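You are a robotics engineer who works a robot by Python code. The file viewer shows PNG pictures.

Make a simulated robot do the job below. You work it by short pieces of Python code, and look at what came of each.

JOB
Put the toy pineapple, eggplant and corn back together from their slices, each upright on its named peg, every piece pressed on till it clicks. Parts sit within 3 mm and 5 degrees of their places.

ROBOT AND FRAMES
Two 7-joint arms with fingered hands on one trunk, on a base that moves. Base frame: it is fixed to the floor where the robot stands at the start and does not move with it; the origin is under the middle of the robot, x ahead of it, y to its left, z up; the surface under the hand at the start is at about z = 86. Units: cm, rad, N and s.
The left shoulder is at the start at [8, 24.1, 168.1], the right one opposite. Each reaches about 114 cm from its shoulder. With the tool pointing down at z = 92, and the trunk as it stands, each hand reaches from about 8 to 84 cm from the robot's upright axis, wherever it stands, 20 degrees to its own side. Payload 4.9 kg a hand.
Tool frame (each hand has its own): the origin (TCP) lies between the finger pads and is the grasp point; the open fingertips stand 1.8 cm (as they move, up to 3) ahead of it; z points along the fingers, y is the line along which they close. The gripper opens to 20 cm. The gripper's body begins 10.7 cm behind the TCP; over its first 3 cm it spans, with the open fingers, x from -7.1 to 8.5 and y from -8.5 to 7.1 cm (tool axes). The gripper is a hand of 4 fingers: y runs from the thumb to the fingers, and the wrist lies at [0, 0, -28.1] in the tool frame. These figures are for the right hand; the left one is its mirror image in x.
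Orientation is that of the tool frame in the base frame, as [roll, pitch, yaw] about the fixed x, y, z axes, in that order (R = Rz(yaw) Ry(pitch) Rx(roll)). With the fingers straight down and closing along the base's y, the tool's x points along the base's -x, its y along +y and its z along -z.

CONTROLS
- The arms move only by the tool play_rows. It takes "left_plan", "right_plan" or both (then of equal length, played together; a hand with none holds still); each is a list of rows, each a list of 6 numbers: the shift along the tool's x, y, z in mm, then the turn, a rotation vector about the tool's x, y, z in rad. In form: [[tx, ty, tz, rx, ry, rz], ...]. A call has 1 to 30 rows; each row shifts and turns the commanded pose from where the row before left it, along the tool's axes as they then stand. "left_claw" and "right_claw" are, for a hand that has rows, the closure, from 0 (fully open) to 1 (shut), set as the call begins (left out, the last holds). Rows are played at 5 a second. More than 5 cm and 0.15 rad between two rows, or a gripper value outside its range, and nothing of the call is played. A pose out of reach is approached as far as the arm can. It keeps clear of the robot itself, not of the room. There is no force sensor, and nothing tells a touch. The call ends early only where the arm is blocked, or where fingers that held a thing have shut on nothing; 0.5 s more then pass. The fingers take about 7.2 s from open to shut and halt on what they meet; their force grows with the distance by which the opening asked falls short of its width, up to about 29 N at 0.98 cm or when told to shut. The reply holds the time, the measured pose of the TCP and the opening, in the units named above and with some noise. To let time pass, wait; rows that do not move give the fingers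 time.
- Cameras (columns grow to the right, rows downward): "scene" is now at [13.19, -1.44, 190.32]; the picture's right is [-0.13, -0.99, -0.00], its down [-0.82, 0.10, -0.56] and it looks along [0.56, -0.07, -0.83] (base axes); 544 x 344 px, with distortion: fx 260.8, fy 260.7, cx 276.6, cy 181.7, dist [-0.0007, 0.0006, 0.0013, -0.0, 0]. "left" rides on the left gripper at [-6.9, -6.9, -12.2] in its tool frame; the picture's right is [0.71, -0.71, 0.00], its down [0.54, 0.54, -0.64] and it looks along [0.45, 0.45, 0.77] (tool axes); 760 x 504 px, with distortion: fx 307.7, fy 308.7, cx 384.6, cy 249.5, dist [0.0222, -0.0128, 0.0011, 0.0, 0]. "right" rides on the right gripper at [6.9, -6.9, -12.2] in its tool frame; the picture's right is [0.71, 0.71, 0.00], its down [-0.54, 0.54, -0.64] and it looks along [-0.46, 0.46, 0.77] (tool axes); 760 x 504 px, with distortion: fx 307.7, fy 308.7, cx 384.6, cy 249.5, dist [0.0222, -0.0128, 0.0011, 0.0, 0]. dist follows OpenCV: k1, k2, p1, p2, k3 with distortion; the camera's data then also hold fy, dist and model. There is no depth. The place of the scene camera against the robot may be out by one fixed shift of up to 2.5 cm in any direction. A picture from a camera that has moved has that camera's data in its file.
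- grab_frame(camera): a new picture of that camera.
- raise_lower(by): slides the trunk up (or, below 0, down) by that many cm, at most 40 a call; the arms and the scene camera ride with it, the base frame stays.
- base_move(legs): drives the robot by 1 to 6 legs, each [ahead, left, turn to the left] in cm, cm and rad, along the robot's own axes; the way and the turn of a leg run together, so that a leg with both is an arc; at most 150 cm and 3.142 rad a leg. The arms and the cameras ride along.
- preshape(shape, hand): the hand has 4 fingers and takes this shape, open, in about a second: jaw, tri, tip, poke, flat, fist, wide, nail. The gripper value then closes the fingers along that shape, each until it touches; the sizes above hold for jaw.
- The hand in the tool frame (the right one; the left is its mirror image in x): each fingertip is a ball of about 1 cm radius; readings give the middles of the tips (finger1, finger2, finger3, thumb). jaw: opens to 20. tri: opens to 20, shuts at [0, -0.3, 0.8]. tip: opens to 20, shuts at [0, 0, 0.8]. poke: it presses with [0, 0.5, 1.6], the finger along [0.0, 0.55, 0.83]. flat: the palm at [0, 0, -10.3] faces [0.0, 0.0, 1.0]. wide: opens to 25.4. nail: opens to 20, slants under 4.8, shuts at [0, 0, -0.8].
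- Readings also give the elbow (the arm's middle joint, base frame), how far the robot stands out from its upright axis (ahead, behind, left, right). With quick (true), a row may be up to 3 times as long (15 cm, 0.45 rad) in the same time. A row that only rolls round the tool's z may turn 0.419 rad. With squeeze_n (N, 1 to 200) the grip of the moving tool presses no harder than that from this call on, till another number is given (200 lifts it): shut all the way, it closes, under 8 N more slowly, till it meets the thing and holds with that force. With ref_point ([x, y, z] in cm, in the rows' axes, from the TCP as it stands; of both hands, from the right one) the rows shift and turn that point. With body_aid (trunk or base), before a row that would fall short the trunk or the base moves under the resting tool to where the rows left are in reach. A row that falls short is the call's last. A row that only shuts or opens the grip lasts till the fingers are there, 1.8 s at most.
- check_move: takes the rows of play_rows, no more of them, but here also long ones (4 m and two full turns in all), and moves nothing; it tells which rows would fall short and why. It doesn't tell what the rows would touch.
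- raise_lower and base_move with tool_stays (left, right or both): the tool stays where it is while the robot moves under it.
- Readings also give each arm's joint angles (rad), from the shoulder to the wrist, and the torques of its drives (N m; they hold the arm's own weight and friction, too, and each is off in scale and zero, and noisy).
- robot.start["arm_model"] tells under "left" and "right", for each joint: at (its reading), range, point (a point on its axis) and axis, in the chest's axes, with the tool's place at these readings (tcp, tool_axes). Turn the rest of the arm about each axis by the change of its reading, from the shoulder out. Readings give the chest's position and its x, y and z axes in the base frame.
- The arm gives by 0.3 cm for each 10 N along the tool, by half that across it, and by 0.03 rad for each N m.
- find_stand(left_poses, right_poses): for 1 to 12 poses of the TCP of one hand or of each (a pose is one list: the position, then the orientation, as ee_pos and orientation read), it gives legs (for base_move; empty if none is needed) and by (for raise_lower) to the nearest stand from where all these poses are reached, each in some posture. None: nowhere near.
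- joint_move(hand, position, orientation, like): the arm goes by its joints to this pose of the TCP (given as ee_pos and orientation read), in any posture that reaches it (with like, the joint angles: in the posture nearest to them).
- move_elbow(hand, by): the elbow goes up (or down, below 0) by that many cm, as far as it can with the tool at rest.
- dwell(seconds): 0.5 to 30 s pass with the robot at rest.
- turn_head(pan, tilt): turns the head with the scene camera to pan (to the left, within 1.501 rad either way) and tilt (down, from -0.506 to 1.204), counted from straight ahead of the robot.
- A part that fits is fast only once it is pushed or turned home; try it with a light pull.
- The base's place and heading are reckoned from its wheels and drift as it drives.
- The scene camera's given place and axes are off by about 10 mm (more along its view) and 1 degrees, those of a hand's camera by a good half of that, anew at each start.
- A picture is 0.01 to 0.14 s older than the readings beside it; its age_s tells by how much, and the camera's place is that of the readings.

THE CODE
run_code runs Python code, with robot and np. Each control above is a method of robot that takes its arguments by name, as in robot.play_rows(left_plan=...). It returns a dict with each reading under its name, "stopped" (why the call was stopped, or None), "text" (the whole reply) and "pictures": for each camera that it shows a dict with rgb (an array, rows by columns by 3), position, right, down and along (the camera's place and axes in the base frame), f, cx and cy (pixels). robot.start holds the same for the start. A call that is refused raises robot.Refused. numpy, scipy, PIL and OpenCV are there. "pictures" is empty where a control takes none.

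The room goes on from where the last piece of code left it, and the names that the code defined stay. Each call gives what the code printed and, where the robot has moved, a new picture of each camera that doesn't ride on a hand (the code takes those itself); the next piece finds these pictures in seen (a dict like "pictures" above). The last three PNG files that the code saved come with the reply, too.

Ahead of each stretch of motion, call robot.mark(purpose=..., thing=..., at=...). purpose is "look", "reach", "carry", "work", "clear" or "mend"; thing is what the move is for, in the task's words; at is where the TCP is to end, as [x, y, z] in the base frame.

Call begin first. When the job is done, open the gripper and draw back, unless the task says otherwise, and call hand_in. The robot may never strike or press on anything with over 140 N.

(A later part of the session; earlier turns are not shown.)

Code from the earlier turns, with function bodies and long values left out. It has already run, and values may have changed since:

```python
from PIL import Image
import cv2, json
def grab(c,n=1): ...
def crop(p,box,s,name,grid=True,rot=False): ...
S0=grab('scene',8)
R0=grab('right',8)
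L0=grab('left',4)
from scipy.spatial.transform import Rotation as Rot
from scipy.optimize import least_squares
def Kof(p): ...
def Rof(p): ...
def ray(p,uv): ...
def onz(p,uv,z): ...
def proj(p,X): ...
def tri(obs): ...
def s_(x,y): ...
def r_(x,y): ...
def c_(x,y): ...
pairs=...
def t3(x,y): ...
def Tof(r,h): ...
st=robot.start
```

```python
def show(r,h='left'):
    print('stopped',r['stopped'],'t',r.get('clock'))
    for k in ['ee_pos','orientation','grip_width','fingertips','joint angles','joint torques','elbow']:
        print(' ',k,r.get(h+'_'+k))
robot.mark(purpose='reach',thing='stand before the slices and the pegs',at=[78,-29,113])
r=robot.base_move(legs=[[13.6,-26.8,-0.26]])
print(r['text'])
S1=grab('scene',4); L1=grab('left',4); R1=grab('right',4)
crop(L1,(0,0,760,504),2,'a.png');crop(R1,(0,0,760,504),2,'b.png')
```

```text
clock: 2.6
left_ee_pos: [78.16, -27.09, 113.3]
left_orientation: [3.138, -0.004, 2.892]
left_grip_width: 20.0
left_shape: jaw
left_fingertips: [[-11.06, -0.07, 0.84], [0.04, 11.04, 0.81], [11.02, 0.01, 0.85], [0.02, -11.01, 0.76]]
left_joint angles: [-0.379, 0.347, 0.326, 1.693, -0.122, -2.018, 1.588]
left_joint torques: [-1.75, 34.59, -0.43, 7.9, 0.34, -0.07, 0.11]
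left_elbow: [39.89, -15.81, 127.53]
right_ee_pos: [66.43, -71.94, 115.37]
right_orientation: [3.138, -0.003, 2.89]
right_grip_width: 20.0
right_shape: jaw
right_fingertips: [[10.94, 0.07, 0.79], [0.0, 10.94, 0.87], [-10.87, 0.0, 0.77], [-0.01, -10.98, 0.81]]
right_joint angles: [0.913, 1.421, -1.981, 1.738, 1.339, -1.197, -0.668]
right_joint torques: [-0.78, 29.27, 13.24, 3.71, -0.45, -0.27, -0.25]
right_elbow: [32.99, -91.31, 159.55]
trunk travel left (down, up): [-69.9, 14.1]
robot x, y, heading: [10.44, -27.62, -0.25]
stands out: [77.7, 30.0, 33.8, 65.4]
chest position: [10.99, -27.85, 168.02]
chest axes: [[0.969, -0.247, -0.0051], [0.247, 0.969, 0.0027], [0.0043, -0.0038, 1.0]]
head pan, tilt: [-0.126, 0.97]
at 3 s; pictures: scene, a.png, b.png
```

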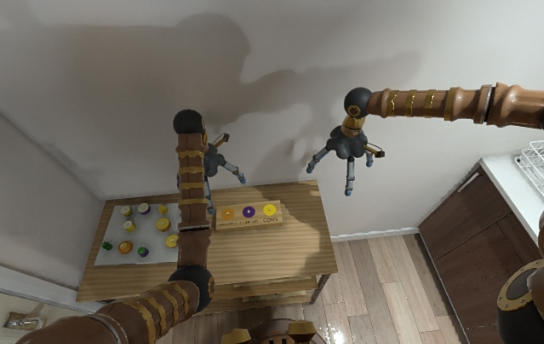

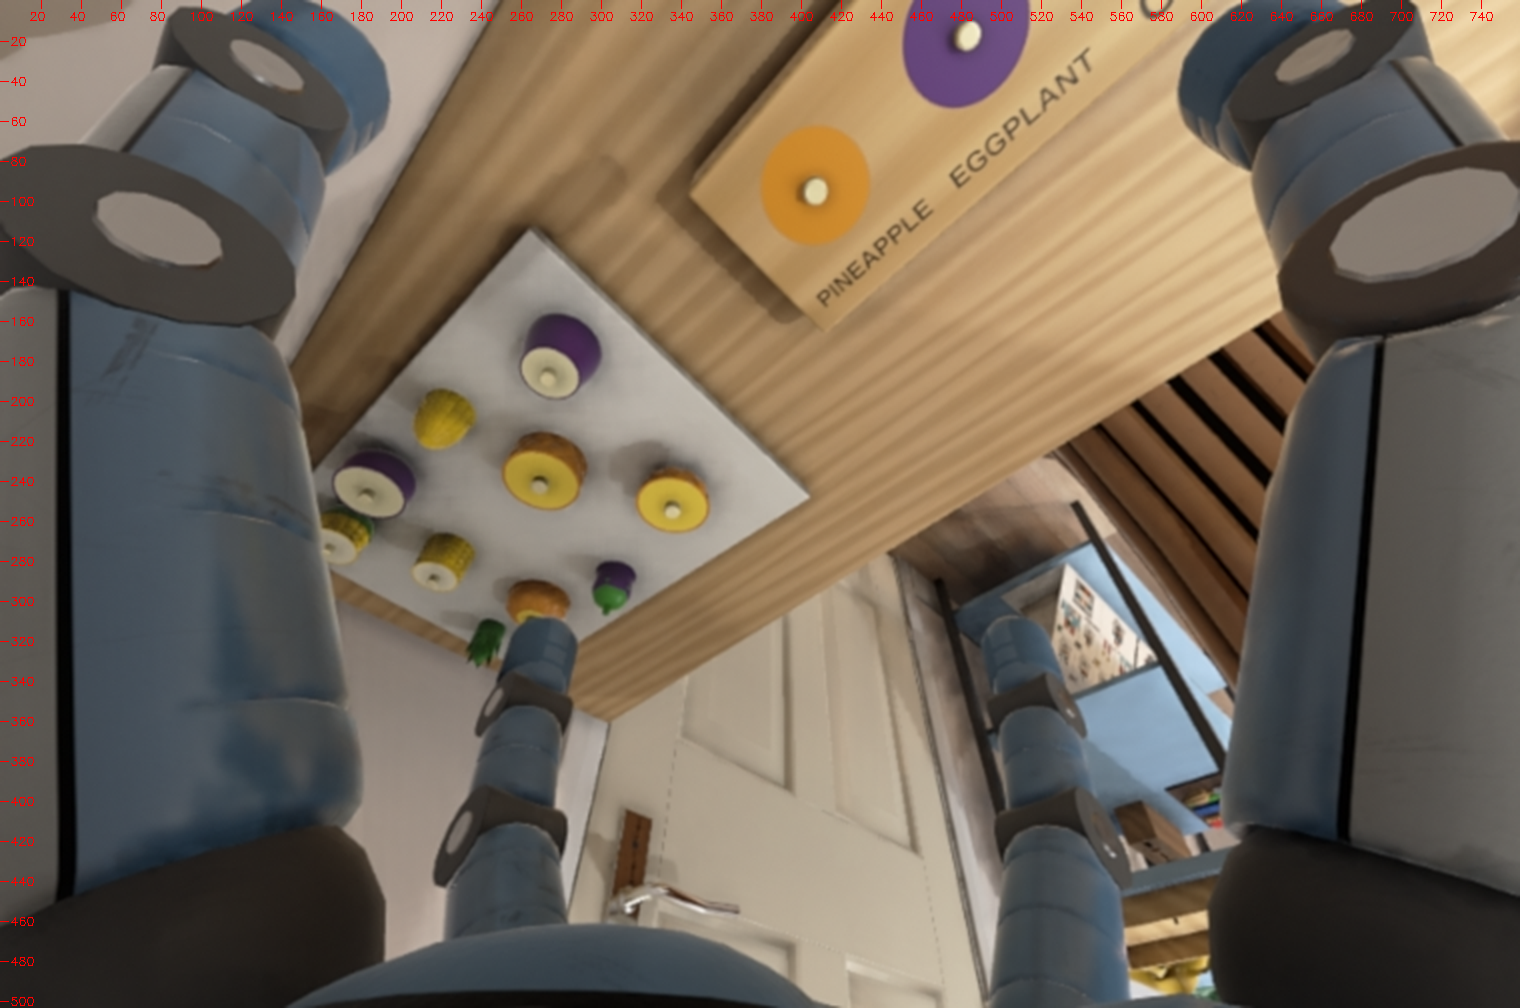

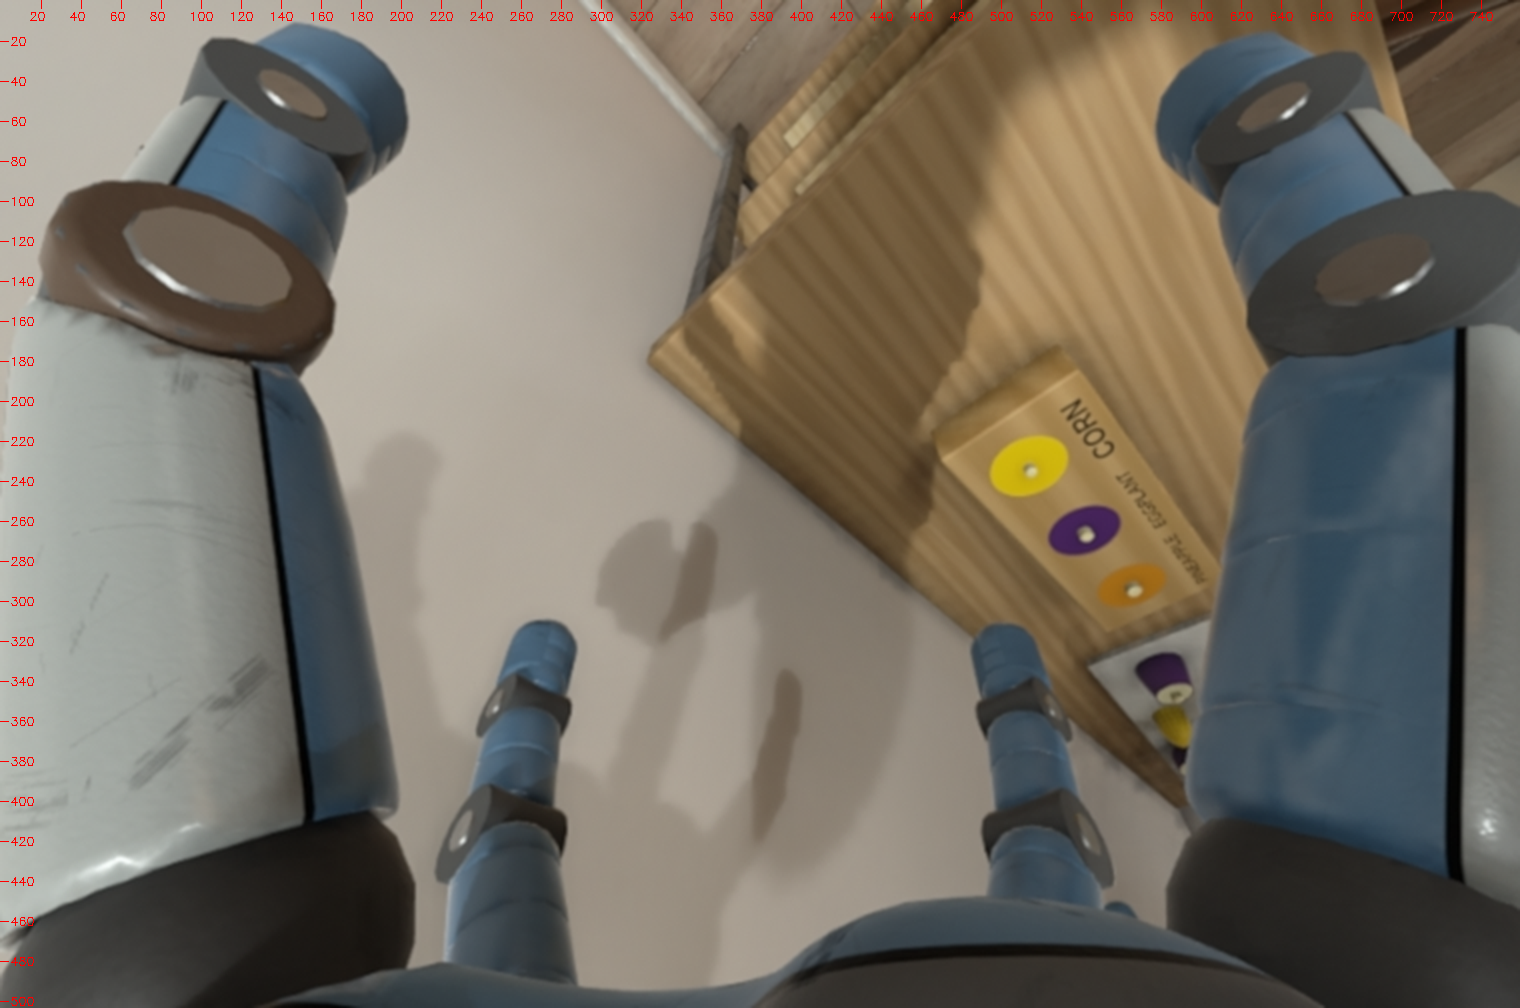

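```python
last=r
L1=grab('left',10); R1=grab('right',10); S1=grab('scene',10)
crop(L1,(150,145,370,345),7,'a.png')
crop(R1,(460,165,620,380),6,'b.png')
crop(S1,(85,190,295,275),8,'c.png')
```

```text
at 3 s; pictures: a.png, b.png, c.png
```

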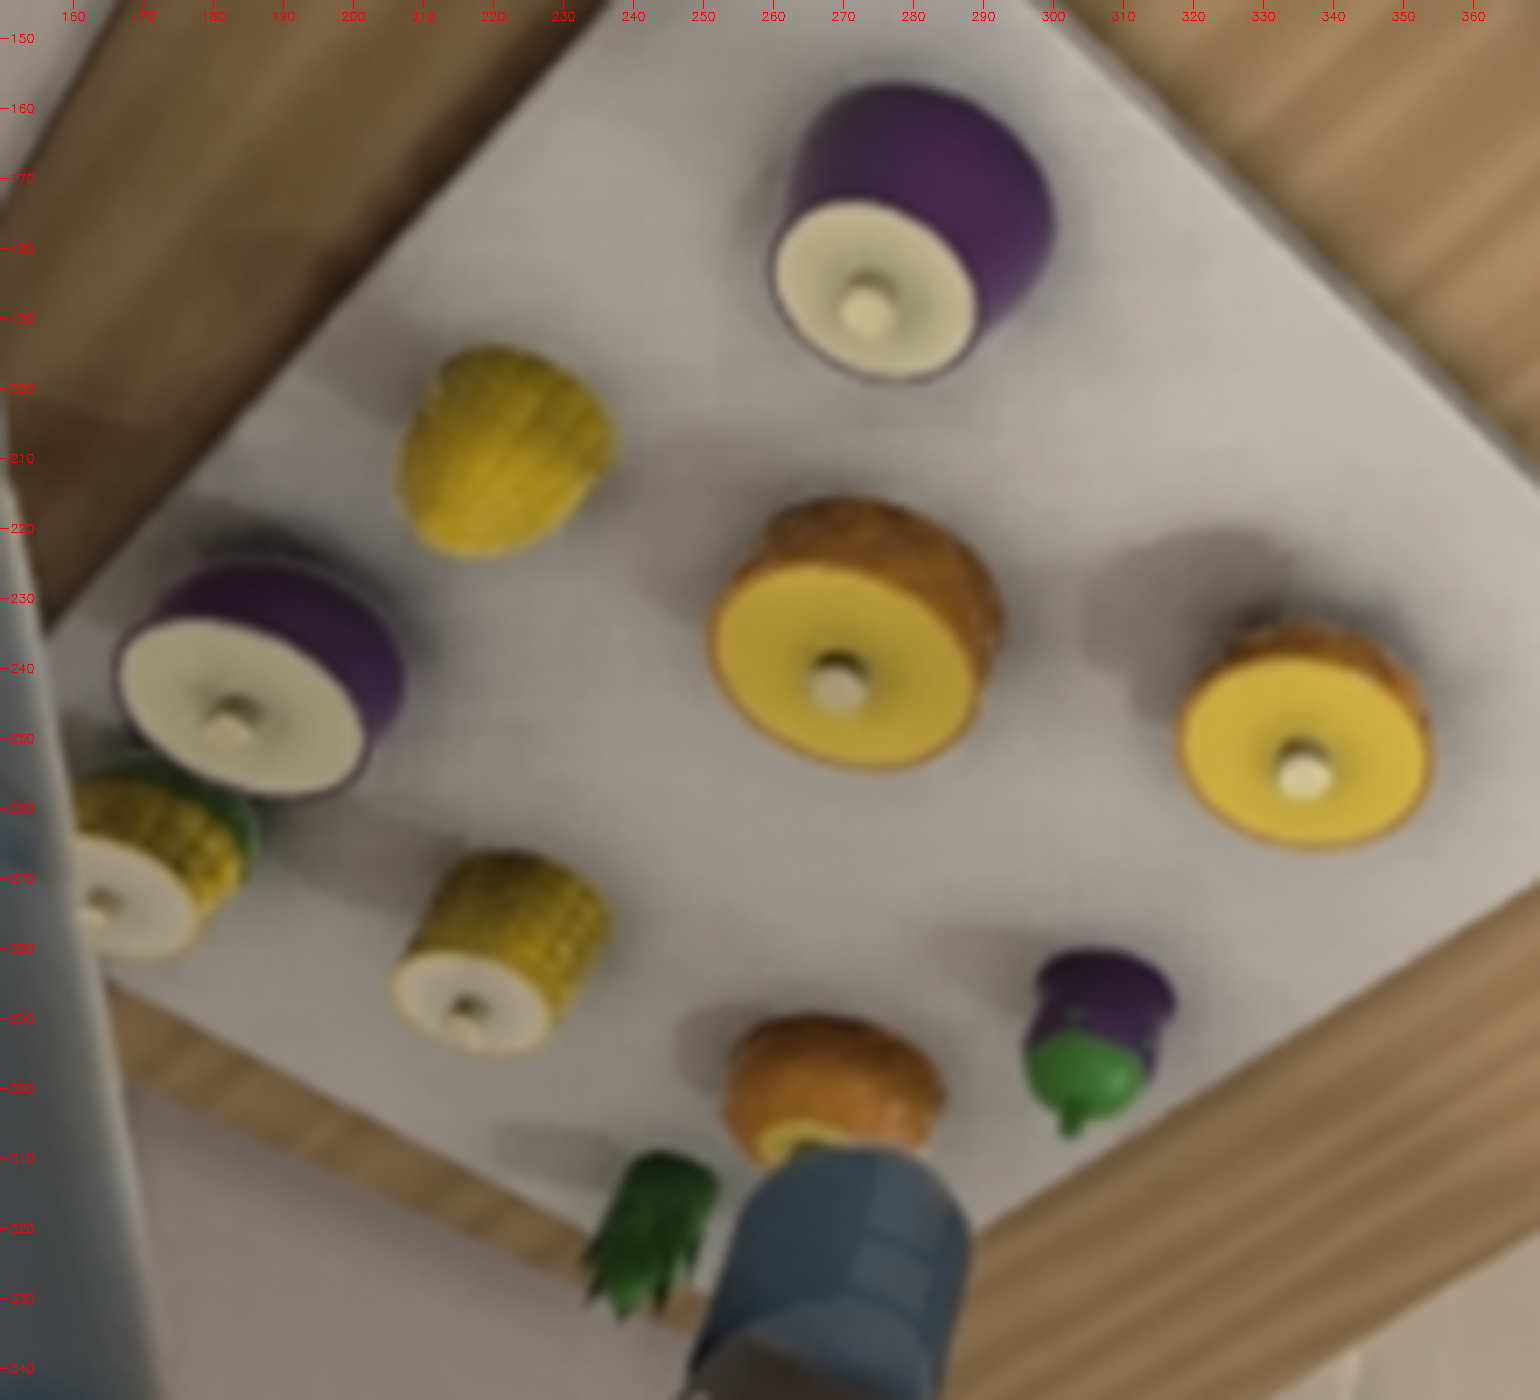

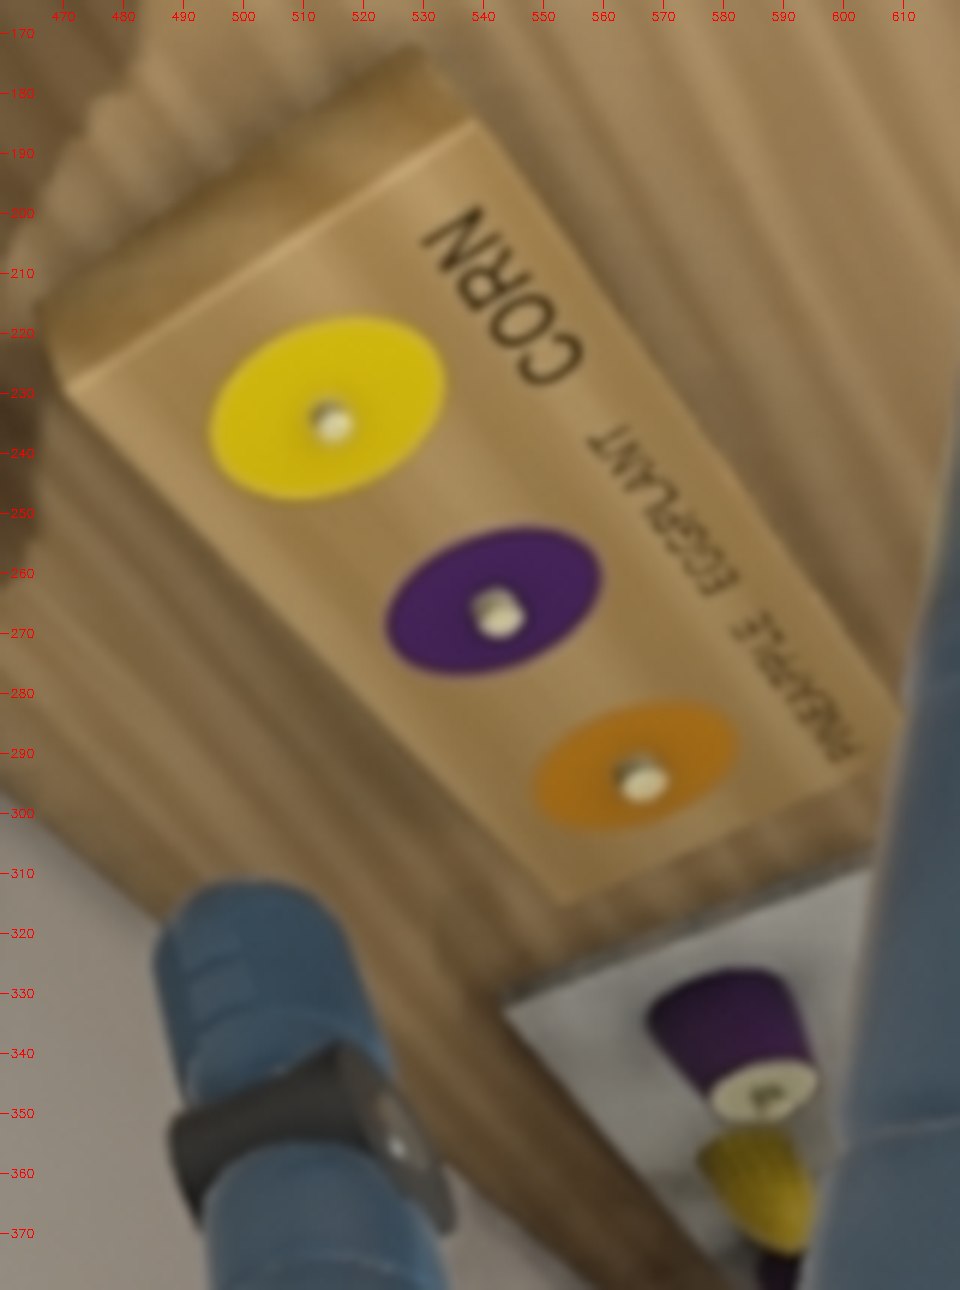

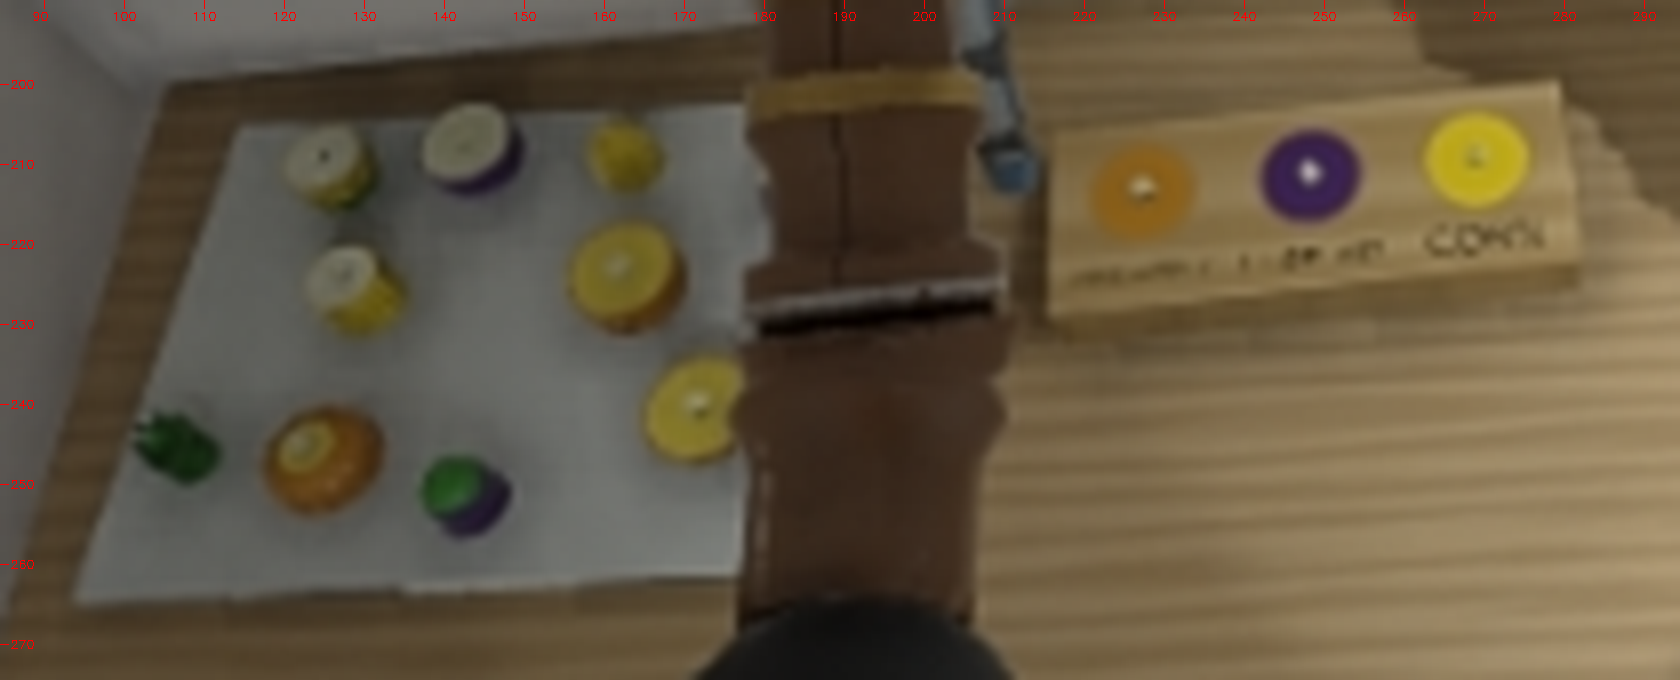

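```python
def montage(p,boxes,s,name,cols=2):
    ims=[]
    for b in boxes:
        pp=p
        if len(b)==2: pp,b=b
        crop(pp,b,s,'/tmp/_t.png'); ims.append(Image.open('/tmp/_t.png').copy())
    w=max(i.width for i in ims);h=max(i.height for i in ims)
    M=Image.new('RGB',(w*cols,h*((len(ims)+cols-1)//cols)))
    for k,i in enumerate(ims): M.paste(i,((k%cols)*w,(k//cols)*h))
    M.save(name)
montage(L1,[(105,0,205,100),(580,0,680,100),(220,290,320,390),(460,290,560,390)],7,'a.png')
montage(R1,[(110,0,210,100),(570,0,670,100),(220,290,320,390),(460,290,560,390)],7,'b.png')
```

```text
at 3 s; pictures: a.png, _t.png, b.png
```

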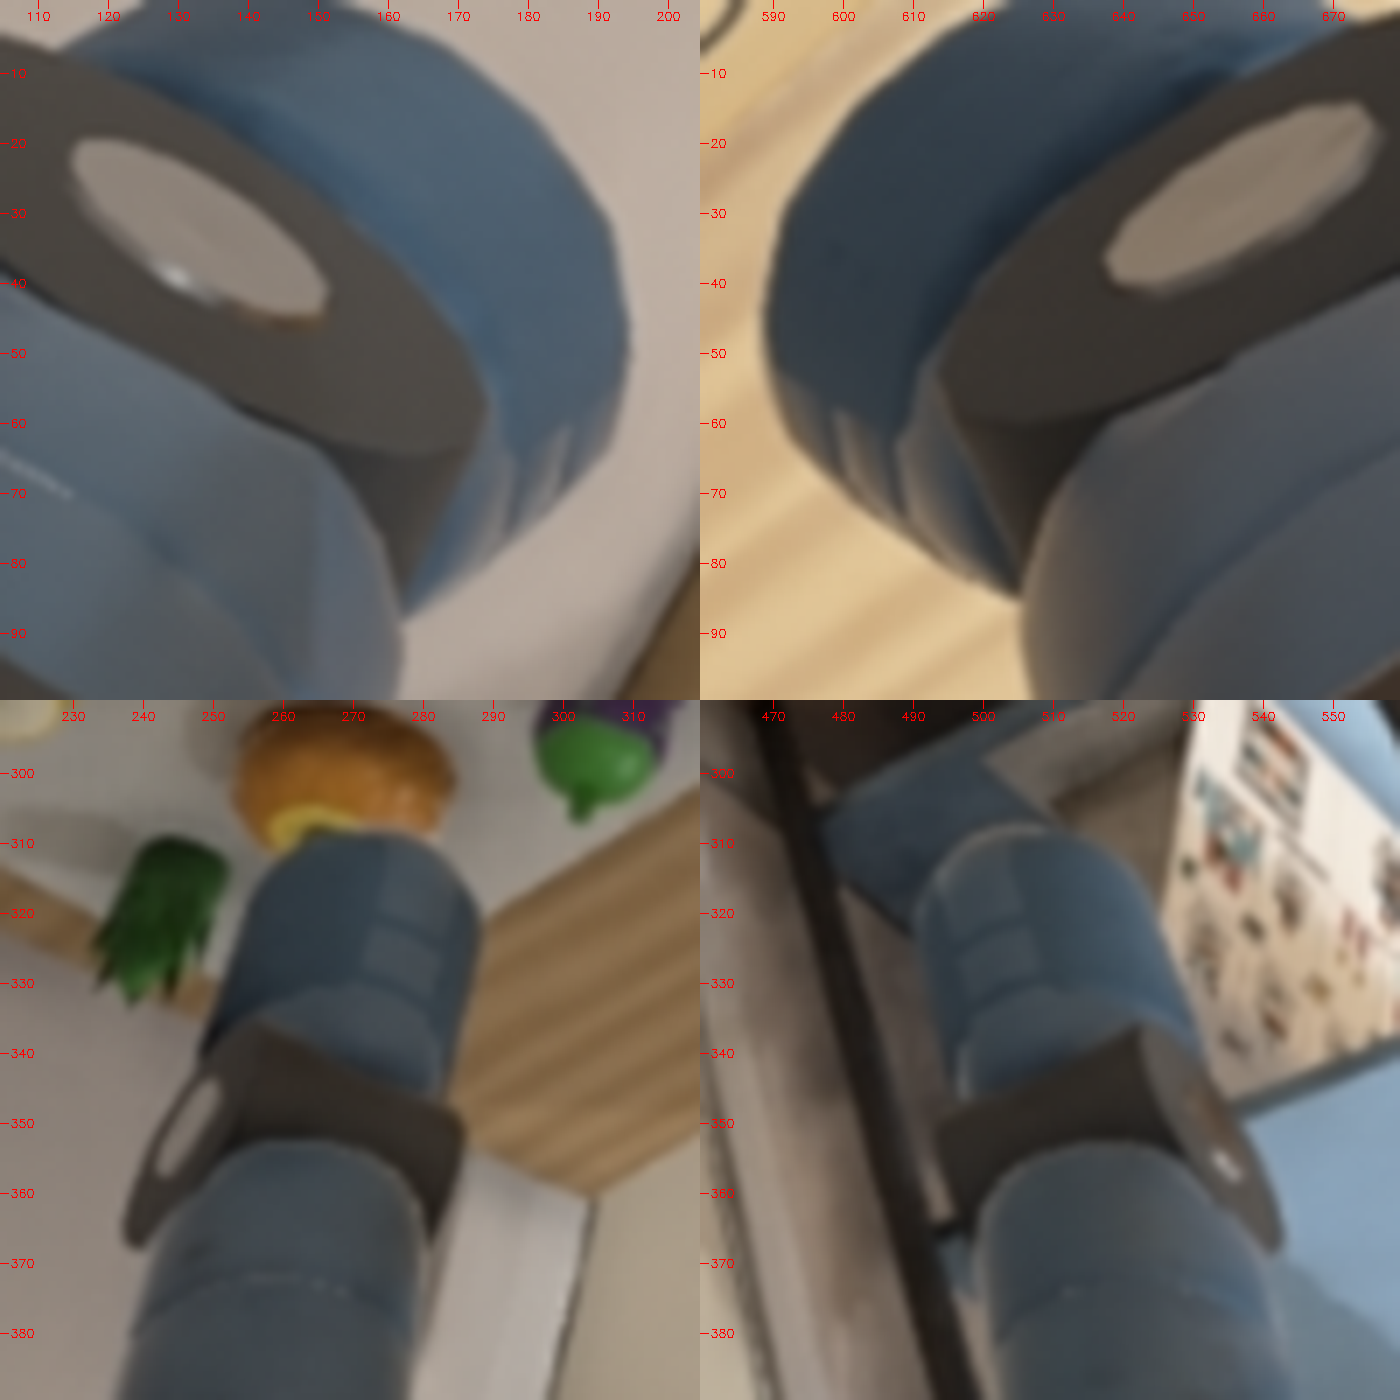

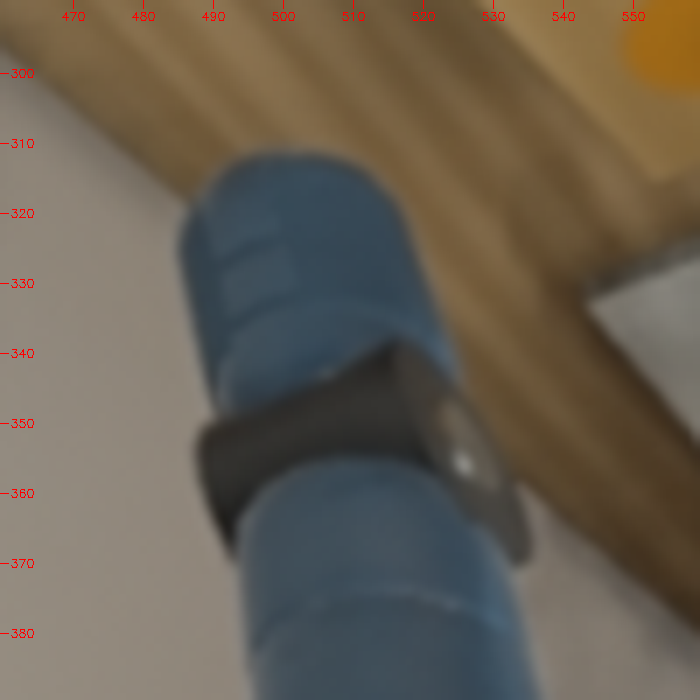

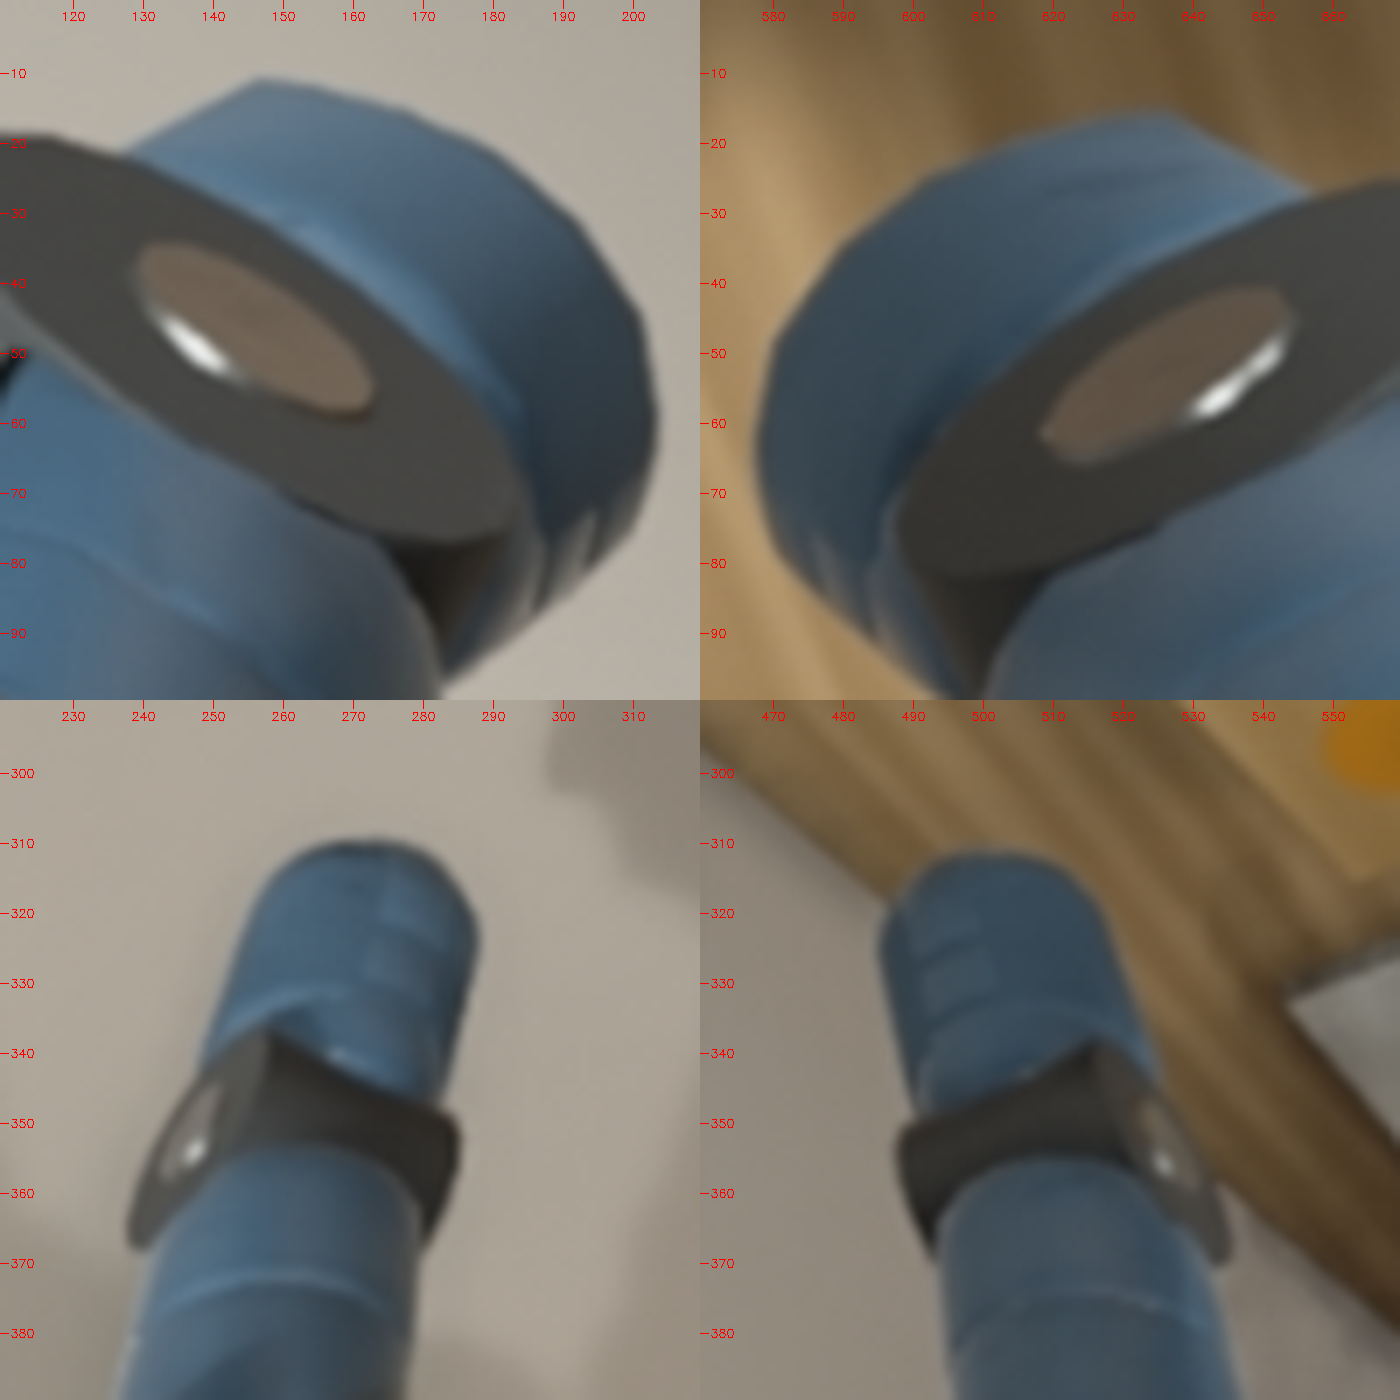

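```python
def montage(p,boxes,s,name,cols=2):
    ims=[]
    for b in boxes:
        pp=p
        if len(b)==2: pp,b=b
        ims.append(cropim(pp,b,s))
    w=max(i.width for i in ims);h=max(i.height for i in ims)
    M=Image.new('RGB',(w*cols,h*((len(ims)+cols-1)//cols)))
    for k,i in enumerate(ims): M.paste(i,((k%cols)*w,(k//cols)*h))
    M.save(name)
def cropim(p,box,s,marks=None):
    box=[int(b) for b in box]
    im=Image.fromarray(p['rgb']).crop(box); im=im.resize((im.width*s,im.height*s),Image.BICUBIC)
    a=np.array(im); st=10 if s>=6 else 20 if s>=3 else 40
    for u in range((box[0]//st+1)*st,box[2],st):
        x=int((u-box[0]+0.5)*s); cv2.line(a,(x,0),(x,8),(255,0,0),1); cv2.putText(a,str(u),(x-12,20),0,0.4,(255,0,0),1)
    for v in range((box[1]//st+1)*st,box[3],st):
        y=int((v-box[1]+0.5)*s); cv2.line(a,(0,y),(8,y),(255,0,0),1); cv2.putText(a,str(v),(10,y+4),0,0.4,(255,0,0),1)
    for pts,col in (marks or p.get('marks',[])):
        for u,v in pts:
            cv2.circle(a,(int((u-box[0]+0.5)*s),int((v-box[1]+0.5)*s)),1,col,-1)
    return Image.fromarray(a)
def px(x0,y0,s): return lambda x,y:(x0+x/s-0.5,y0+y/s-0.5)
l1=px(150,145,7); r1=px(460,165,6); s1=px(85,190,8); h2=px(0,0,2); r0b=px(170,0,5)
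obs=[]
def add(pn,d):
    for k,v in d.items(): obs.append((pn,k,np.array(v,float)))
add('S0',{'P1':s_(937,668),'P2':s_(828,442),'E2':s_(1100,347),'E1':s_(610,205),'C1':s_(398,185),'m1':s_(1268,292),'m2':s_(1115,962),'pP':c_(256,272),'pE':c_(533,310),'pC':c_(817,341),'P3':s_(352,590),'tBR':t3(1228,506),'cr':s_(158,555),'C3':s_(833,280),'E3':s_(565,690)})
add('R0',{'P1':r_(803,255),'P2':r_(572,503),'E2':r_(247,377),'E1':r_(447,808),'C1':r_(562,940),'C2':r_(755,830),'m1':(333.5,251),'m2':(487.5,194.5),'m3':r_(520,992),'m4':r_(1318,798),'pP':r0b(778,868),'pE':r0b(536,539),'pC':r0b(213,98),'tBL':r_(490,1065),'tFL':(591,322),'C3':r_(339,595),'E3':r_(1075,525)})
add('L0',{'m4':h2(513,167),'tFL':h2(611,367)})
add('S1',{'P2':s1(622,268),'E1':s1(467,143),'C1':s1(325,157),'C2':s1(345,278),'P3':s1(308,447),'m3':s1(238,125),'m4':s1(73,604),'pP':s1(1142,185),'pE':s1(1311,171),'pC':s1(1478,154),'tBL':s1(168,83),'cr':s1(178,448),'C3':s1(626,155),'E3':s1(455,487)})
add('L1',{'P1':l1(1305,752),'P2':l1(843,668),'E2':l1(875,291),'E1':l1(241,708),'C2':l1(472,1003),'C1':l1(105,897),'m1':h2(531,227),'m2':h2(811,496),'pP':h2(816,191),'pE':h2(969,36),'tFL':h2(610,722),'cr':l1(650,1230),'C3':l1(503,455),'E3':l1(1087,1072)})
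add('R1',{'pP':r1(644,783),'pE':r1(501,618),'pC':r1(335,426),'E2':r1(763,1091),'m1':r1(502,1013),'tBR':h2(648,362)})
pics={'S0':S0,'S1':S1,'L0':L0,'L1':L1,'R0':R0,'R1':R1}
sil={'L':[((-11,0,.8),px(105,0,7),[(440,27),(535,115),(610,218),(632,350),(612,455)]),((0,-11,.8),px(480,0,7),[(950,27),(855,105),(783,210),(762,320),(785,435)]),((0,11,.8),px(220,190,7),[(250,900),(290,850),(360,828),(430,850),(483,925)]),((11,0,.8),px(360,190,7),[(915,915),(945,850),(1020,822),(1090,842),(1145,910)])],
'R':[((-11,0,.8),px(110,0,7),[(410,110),(495,152),(578,222),(642,320),(659,425),(635,535)]),((0,-11,.8),px(470,0,7),[(1040,130),(920,182),(842,245),(773,345),(756,455),(778,555)]),((-11,0,.8),px(220,190,7),[(252,900),(300,852),(380,837),(440,863),(480,935)]),((0,11,.8),px(360,190,7),[(878,945),(920,870),(990,850),(1060,866),(1108,920)])]}
sil['R'][0]=((0,-11,.8),)+sil['R'][0][1:]; sil['R'][1]=((11,0,.8),)+sil['R'][1][1:]
def corr(p,d,drift=None):
    R=Rof(p); q=dict(p); pos=p['position']+R@d[:3]; R=R@Rot.from_rotvec(d[3:]).as_matrix()
    if drift is not None:
        Rz=Rot.from_rotvec([0,0,drift[2]]).as_matrix(); pos=Rz@pos+[drift[0],drift[1],0]; R=Rz@R
    q['position']=pos; q['right'],q['down'],q['along']=R.T; return q
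names=sorted({o[1] for o in obs})
X0=np.array([onz(pics[[o for o in obs if o[1]==n][0][0]],[o for o in obs if o[1]==n][0][2],88) for n in names])
def res(x):
    D={'S':x[0:6],'L':x[6:12],'R':x[12:18]}; dr=x[18:21]; rb,zb=x[21:23]; X=x[23:].reshape(-1,3)
    pc={k:corr(p,D[k[0]],dr if k[1]=='0' else None) for k,p in pics.items()}
    out=[]
    for pn,k,uv in obs:
        sg=(0.3 if pn[0]=='S' else 0.6)*(4 if k in('cr','C3','E3') else 1)
        out+=list((proj(pc[pn],X[names.index(k)])[0]-uv)/sg)
    for c,h in (('L','left'),('R','right')):
        t,R=Tof(last,h)
        for tip,f,pts in sil[c]:
            C=t+R@(np.array(tip)+[0,0,zb])
            for q in pts:
                o,d=ray(pc[c+'1'],f(*q)); out.append((np.linalg.norm(np.cross(C-o,d))-rb)/0.06)
    out+=list(x[0:3]/1.8)+list(x[3:6]/0.017)+list(x[6:9]/0.6)+list(x[9:12]/0.01)+list(x[12:15]/0.6)+list(x[15:18]/0.01)+list(dr/[0.7,0.7,0.01])+[(rb-1.05)/0.1,zb/0.2]
    zm=[X[names.index(k)][2] for k in('m1','m2','m3','m4')]; zt=[X[names.index(k)][2] for k in('tBR','tBL','tFL')]
    out+=list((zm-np.mean(zm))/0.05)+list((zt-np.mean(zt))/0.05)
    return np.array(out)
x0=np.r_[np.zeros(21),1.05,0,X0.ravel()]
so=least_squares(res,x0,loss='soft_l1'); x=so.x
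np.set_printoptions(precision=3,suppress=True)
print(so.cost,len(so.fun)); print(x[:6],x[6:12],x[12:18],x[18:23])
c15,s15=np.cos(0.26),np.sin(0.26)
def uv_(X): return np.array([X[0]*c15-X[1]*s15,X[0]*s15+X[1]*c15])
PT={n:X for n,X in zip(names,x[23:].reshape(-1,3))}
for n,X in PT.items(): print(n,X,uv_(X))
DS,DL,DR=x[0:6].copy(),x[6:12].copy(),x[12:18].copy()
for h,pc in [('left',L1),('right',R1)]:
    t,R=Tof(last,h); print('cam in tool',(pc['position']-t)@R, (R.T@Rof(pc)).T.round(4).tolist())
```

```text
26.686118658481146 208
[-0.038  1.84  -0.9   -0.001 -0.015  0.002] [-0.144  0.446  0.863 -0.001 -0.005  0.003] [-0.157  0.114  0.549  0.008  0.001 -0.01 ] [-0.047 -0.051  0.004  1.073 -0.047]
C1 [95.57  12.388 90.072] [89.173 36.54 ]
C2 [87.737 11.786 90.12 ] [81.758 33.945]
C3 [90.808 -2.557 88.211] [88.413 20.874]
E1 [93.767  5.061 89.934] [89.314 28.997]
E2 [ 85.337 -11.359  90.217] [85.389 10.962]
E3 [74.212  7.582 89.474] [69.768 26.406]
P1 [73.88  -4.454 89.168] [72.542 14.689]
P2 [83.266 -1.713 89.222] [80.908 19.751]
P3 [79.093 14.403 89.278] [72.732 34.252]
cr [81.933 21.003 88.441] [73.779 41.361]
m1 [ 89.437 -17.828  86.74 ] [91.014  5.764]
m2 [64.052 -8.922 86.74 ] [64.193  7.845]
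m3 [102.138  18.343  86.729] [93.99  43.984]
m4 [76.402 27.001 86.737] [66.893 45.735]
pC [ 72.081 -46.086  90.865] [ 81.506 -26.006]
pE [ 74.422 -37.406  90.84 ] [ 81.537 -17.016]
pP [ 76.805 -28.74   90.874] [81.613 -8.029]
tBL [107.41   22.664  85.647] [97.973 49.515]
tBR [ 81.367 -73.692  85.655] [ 97.577 -50.297]
tFL [65.179 33.889 85.648] [54.277 49.506]
cam in tool [ -7.018  -6.989 -12.063] [[0.7071, -0.7071, 0.0012], [0.5431, 0.542, -0.6414], [0.4528, 0.4542, 0.7672]]
cam in tool [  6.937  -7.016 -12.345] [[0.7078, 0.7064, -0.0018], [-0.5413, 0.5406, -0.644], [-0.454, 0.4568, 0.765]]
at 3 s; pictures: none, as the robot has not moved
```

```python
s40,c40=np.sin(np.radians(40)),np.cos(np.radians(40)); q2=np.sqrt(.5)
MR={'left':np.array([[q2,-q2,0],[c40*q2,c40*q2,-s40],[s40*q2,s40*q2,c40]]).T,'right':np.array([[q2,q2,0],[-c40*q2,c40*q2,-s40],[-s40*q2,s40*q2,c40]]).T}
MT={'left':np.array([-6.93,-6.93,-12.2]),'right':np.array([6.93,-6.93,-12.2])}
def tcp_of(p,h='left'):
    R=Rof(p)@MR[h].T; return p['position']-R@MT[h],R
def pose(h='left'): return tcp_of(robot.grab_frame(camera=h)['pictures'][h],h)
def Rdown(yaw): return Rot.from_euler('xyz',[np.pi,0,yaw]).as_matrix()
YAW=0.525; RD=Rdown(YAW)
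def mkrows(t0,R0_,poses):
    rows=[];t,R=np.array(t0,float),R0_
    for t1,R1_ in poses:
        rows.append([float(v) for v in np.r_[R.T@(t1-t)*10,Rot.from_matrix(R.T@R1_).as_rotvec()]]); t,R=np.array(t1,float),R1_
    return rows
def ease(n,a=0.3):
    s=(np.arange(n)+0.5)/n; v=np.minimum(1,np.minimum(s,1-s)/a); return np.cumsum(v)/v.sum()
def path(t0,Ra,wps,Rb,n,a=0.3,smooth=3):
    pts=np.array([t0]+list(wps),float)
    for _ in range(smooth if len(pts)>2 else 0):
        new=[pts[0]]
        for i in range(len(pts)-1):
            if i>0: new.append(.75*pts[i]+.25*pts[i+1])
            if i<len(pts)-2: new.append(.25*pts[i]+.75*pts[i+1])
        pts=np.array(new+[pts[-1]])
    L=np.r_[0,np.cumsum(np.linalg.norm(np.diff(pts,axis=0),axis=1))]+np.arange(len(pts))*1e-9
    rv=Rot.from_matrix(Ra.T@Rb).as_rotvec()
    return [(np.array([np.interp(s*L[-1],L,pts[:,k]) for k in range(3)]),Ra@Rot.from_rotvec(rv*s).as_matrix()) for s in ease(n,a)]
t,R=pose(); print(t,Rot.from_matrix(R).as_euler('xyz')); print(tcp_of(L0)[0],tcp_of(R0,'right')[0],pose('right')[0])
CMD=[t,R]
ps=path(t,R,[np.r_[PT['P1'][:2],112.5]],RD,24,a=0.2)
rows=mkrows(t,R,ps); print(np.abs(rows).max(0))
print(robot.check_move(left_plan=rows)['text'])
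pp=[list(np.r_[PT[k][:2],z,np.pi,0,YAW]) for k,z in [('C1',89),('cr',89),('E1',89),('pC',92),('pC',104),('pP',105),('P1',89)]]
print(robot.find_stand(left_poses=pp)['text'])
```

```text
[ 78.255 -27.18  113.145] [ 3.138 -0.002  2.892]
[ 65.527  17.129 113.176] [ 65.318 -29.316 115.651] [ 66.403 -71.985 115.53 ]
[12.031  9.024  0.376  0.     0.     0.123]
every row is in reach
left fingertips at the last pose, as now bent (base frame): [[64.2, -9.7, 111.8], [79.2, -13.7, 111.8], [83.2, 1.4, 111.8], [68.2, 5.4, 111.8]]
legs: [[0.0, 7.5, 0.0]]
by: -40.0
at 3 s; pictures: scene
```

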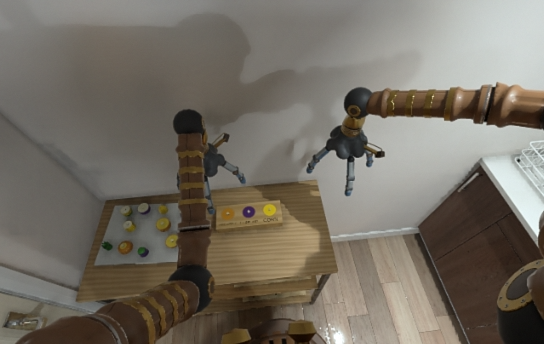

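```python
for dz in (0,15,20,25):
    for k,z in (('C1',89),('pP',106),('pC',104)):
        ps2=[(np.r_[PT['P1'][:2],max(112.5,97+dz)],RD),(np.r_[PT[k][:2],z+dz],RD)]
        print(dz,k,robot.check_move(left_plan=mkrows(t,R,ps2))['text'].split('left fingertips')[0])
```

```text
0 C1 left hand would fall short: row 2 (row 2: the arm is stretched; short by 3.3 cm and 0.0 rad; the last pose is in reach with the trunk moved by -20.0 cm; with body_aid the robot looks for a place from which the rows are in reach)

0 pP every row is in reach

0 pC every row is in reach

15 C1 every row is in reach

15 pP every row is in reach

15 pC every row is in reach

20 C1 every row is in reach

20 pP every row is in reach

20 pC every row is in reach

25 C1 every row is in reach

25 pP every row is in reach

25 pC every row is in reach
at 3 s; pictures: scene
```

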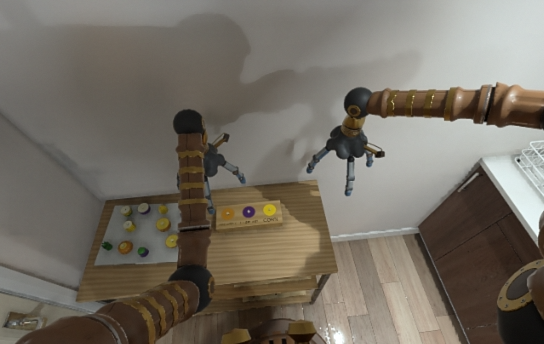

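```python
robot.mark(purpose='reach',thing='bottom pineapple slice',at=[73.9,-4.5,89.3])
r=robot.play_rows(left_plan=rows,left_claw=0.65); last=r
show(r); CMD=list(ps[-1])
L2=grab('left',8); L2['r']=r; R2=grab('right',4)
t,R=tcp_of(L2); print(CMD[0],t,Rot.from_matrix(RD.T@R).as_rotvec(), r['chest position'],pose('right')[0])
crop(L2,(0,0,760,504),2,'a.png')
```

```text
stopped None t 8.4
  ee_pos [73.77, -4.07, 112.64]
  orientation [-3.141, -0.001, 0.526]
  grip_width 7.1
  fingertips [[-4.43, 0.05, 0.8], [-0.04, 4.48, 0.84], [4.29, -0.06, 0.78], [-0.02, -4.39, 0.84]]
  joint angles [-0.714, 0.34, 1.208, 1.922, -0.349, -2.018, -1.426]
  joint torques [-3.34, 21.43, -4.9, 7.16, 0.3, -0.03, 0.15]
  elbow [36.52, -16.86, 126.58]
[ 73.88   -4.454 112.5  ] [ 73.812  -4.09  112.646] [ 0.001  0.002 -0.003] [11.03, -27.49, 168.05] [ 66.455 -71.796 115.502]
at 8 s; pictures: scene, a.png
```

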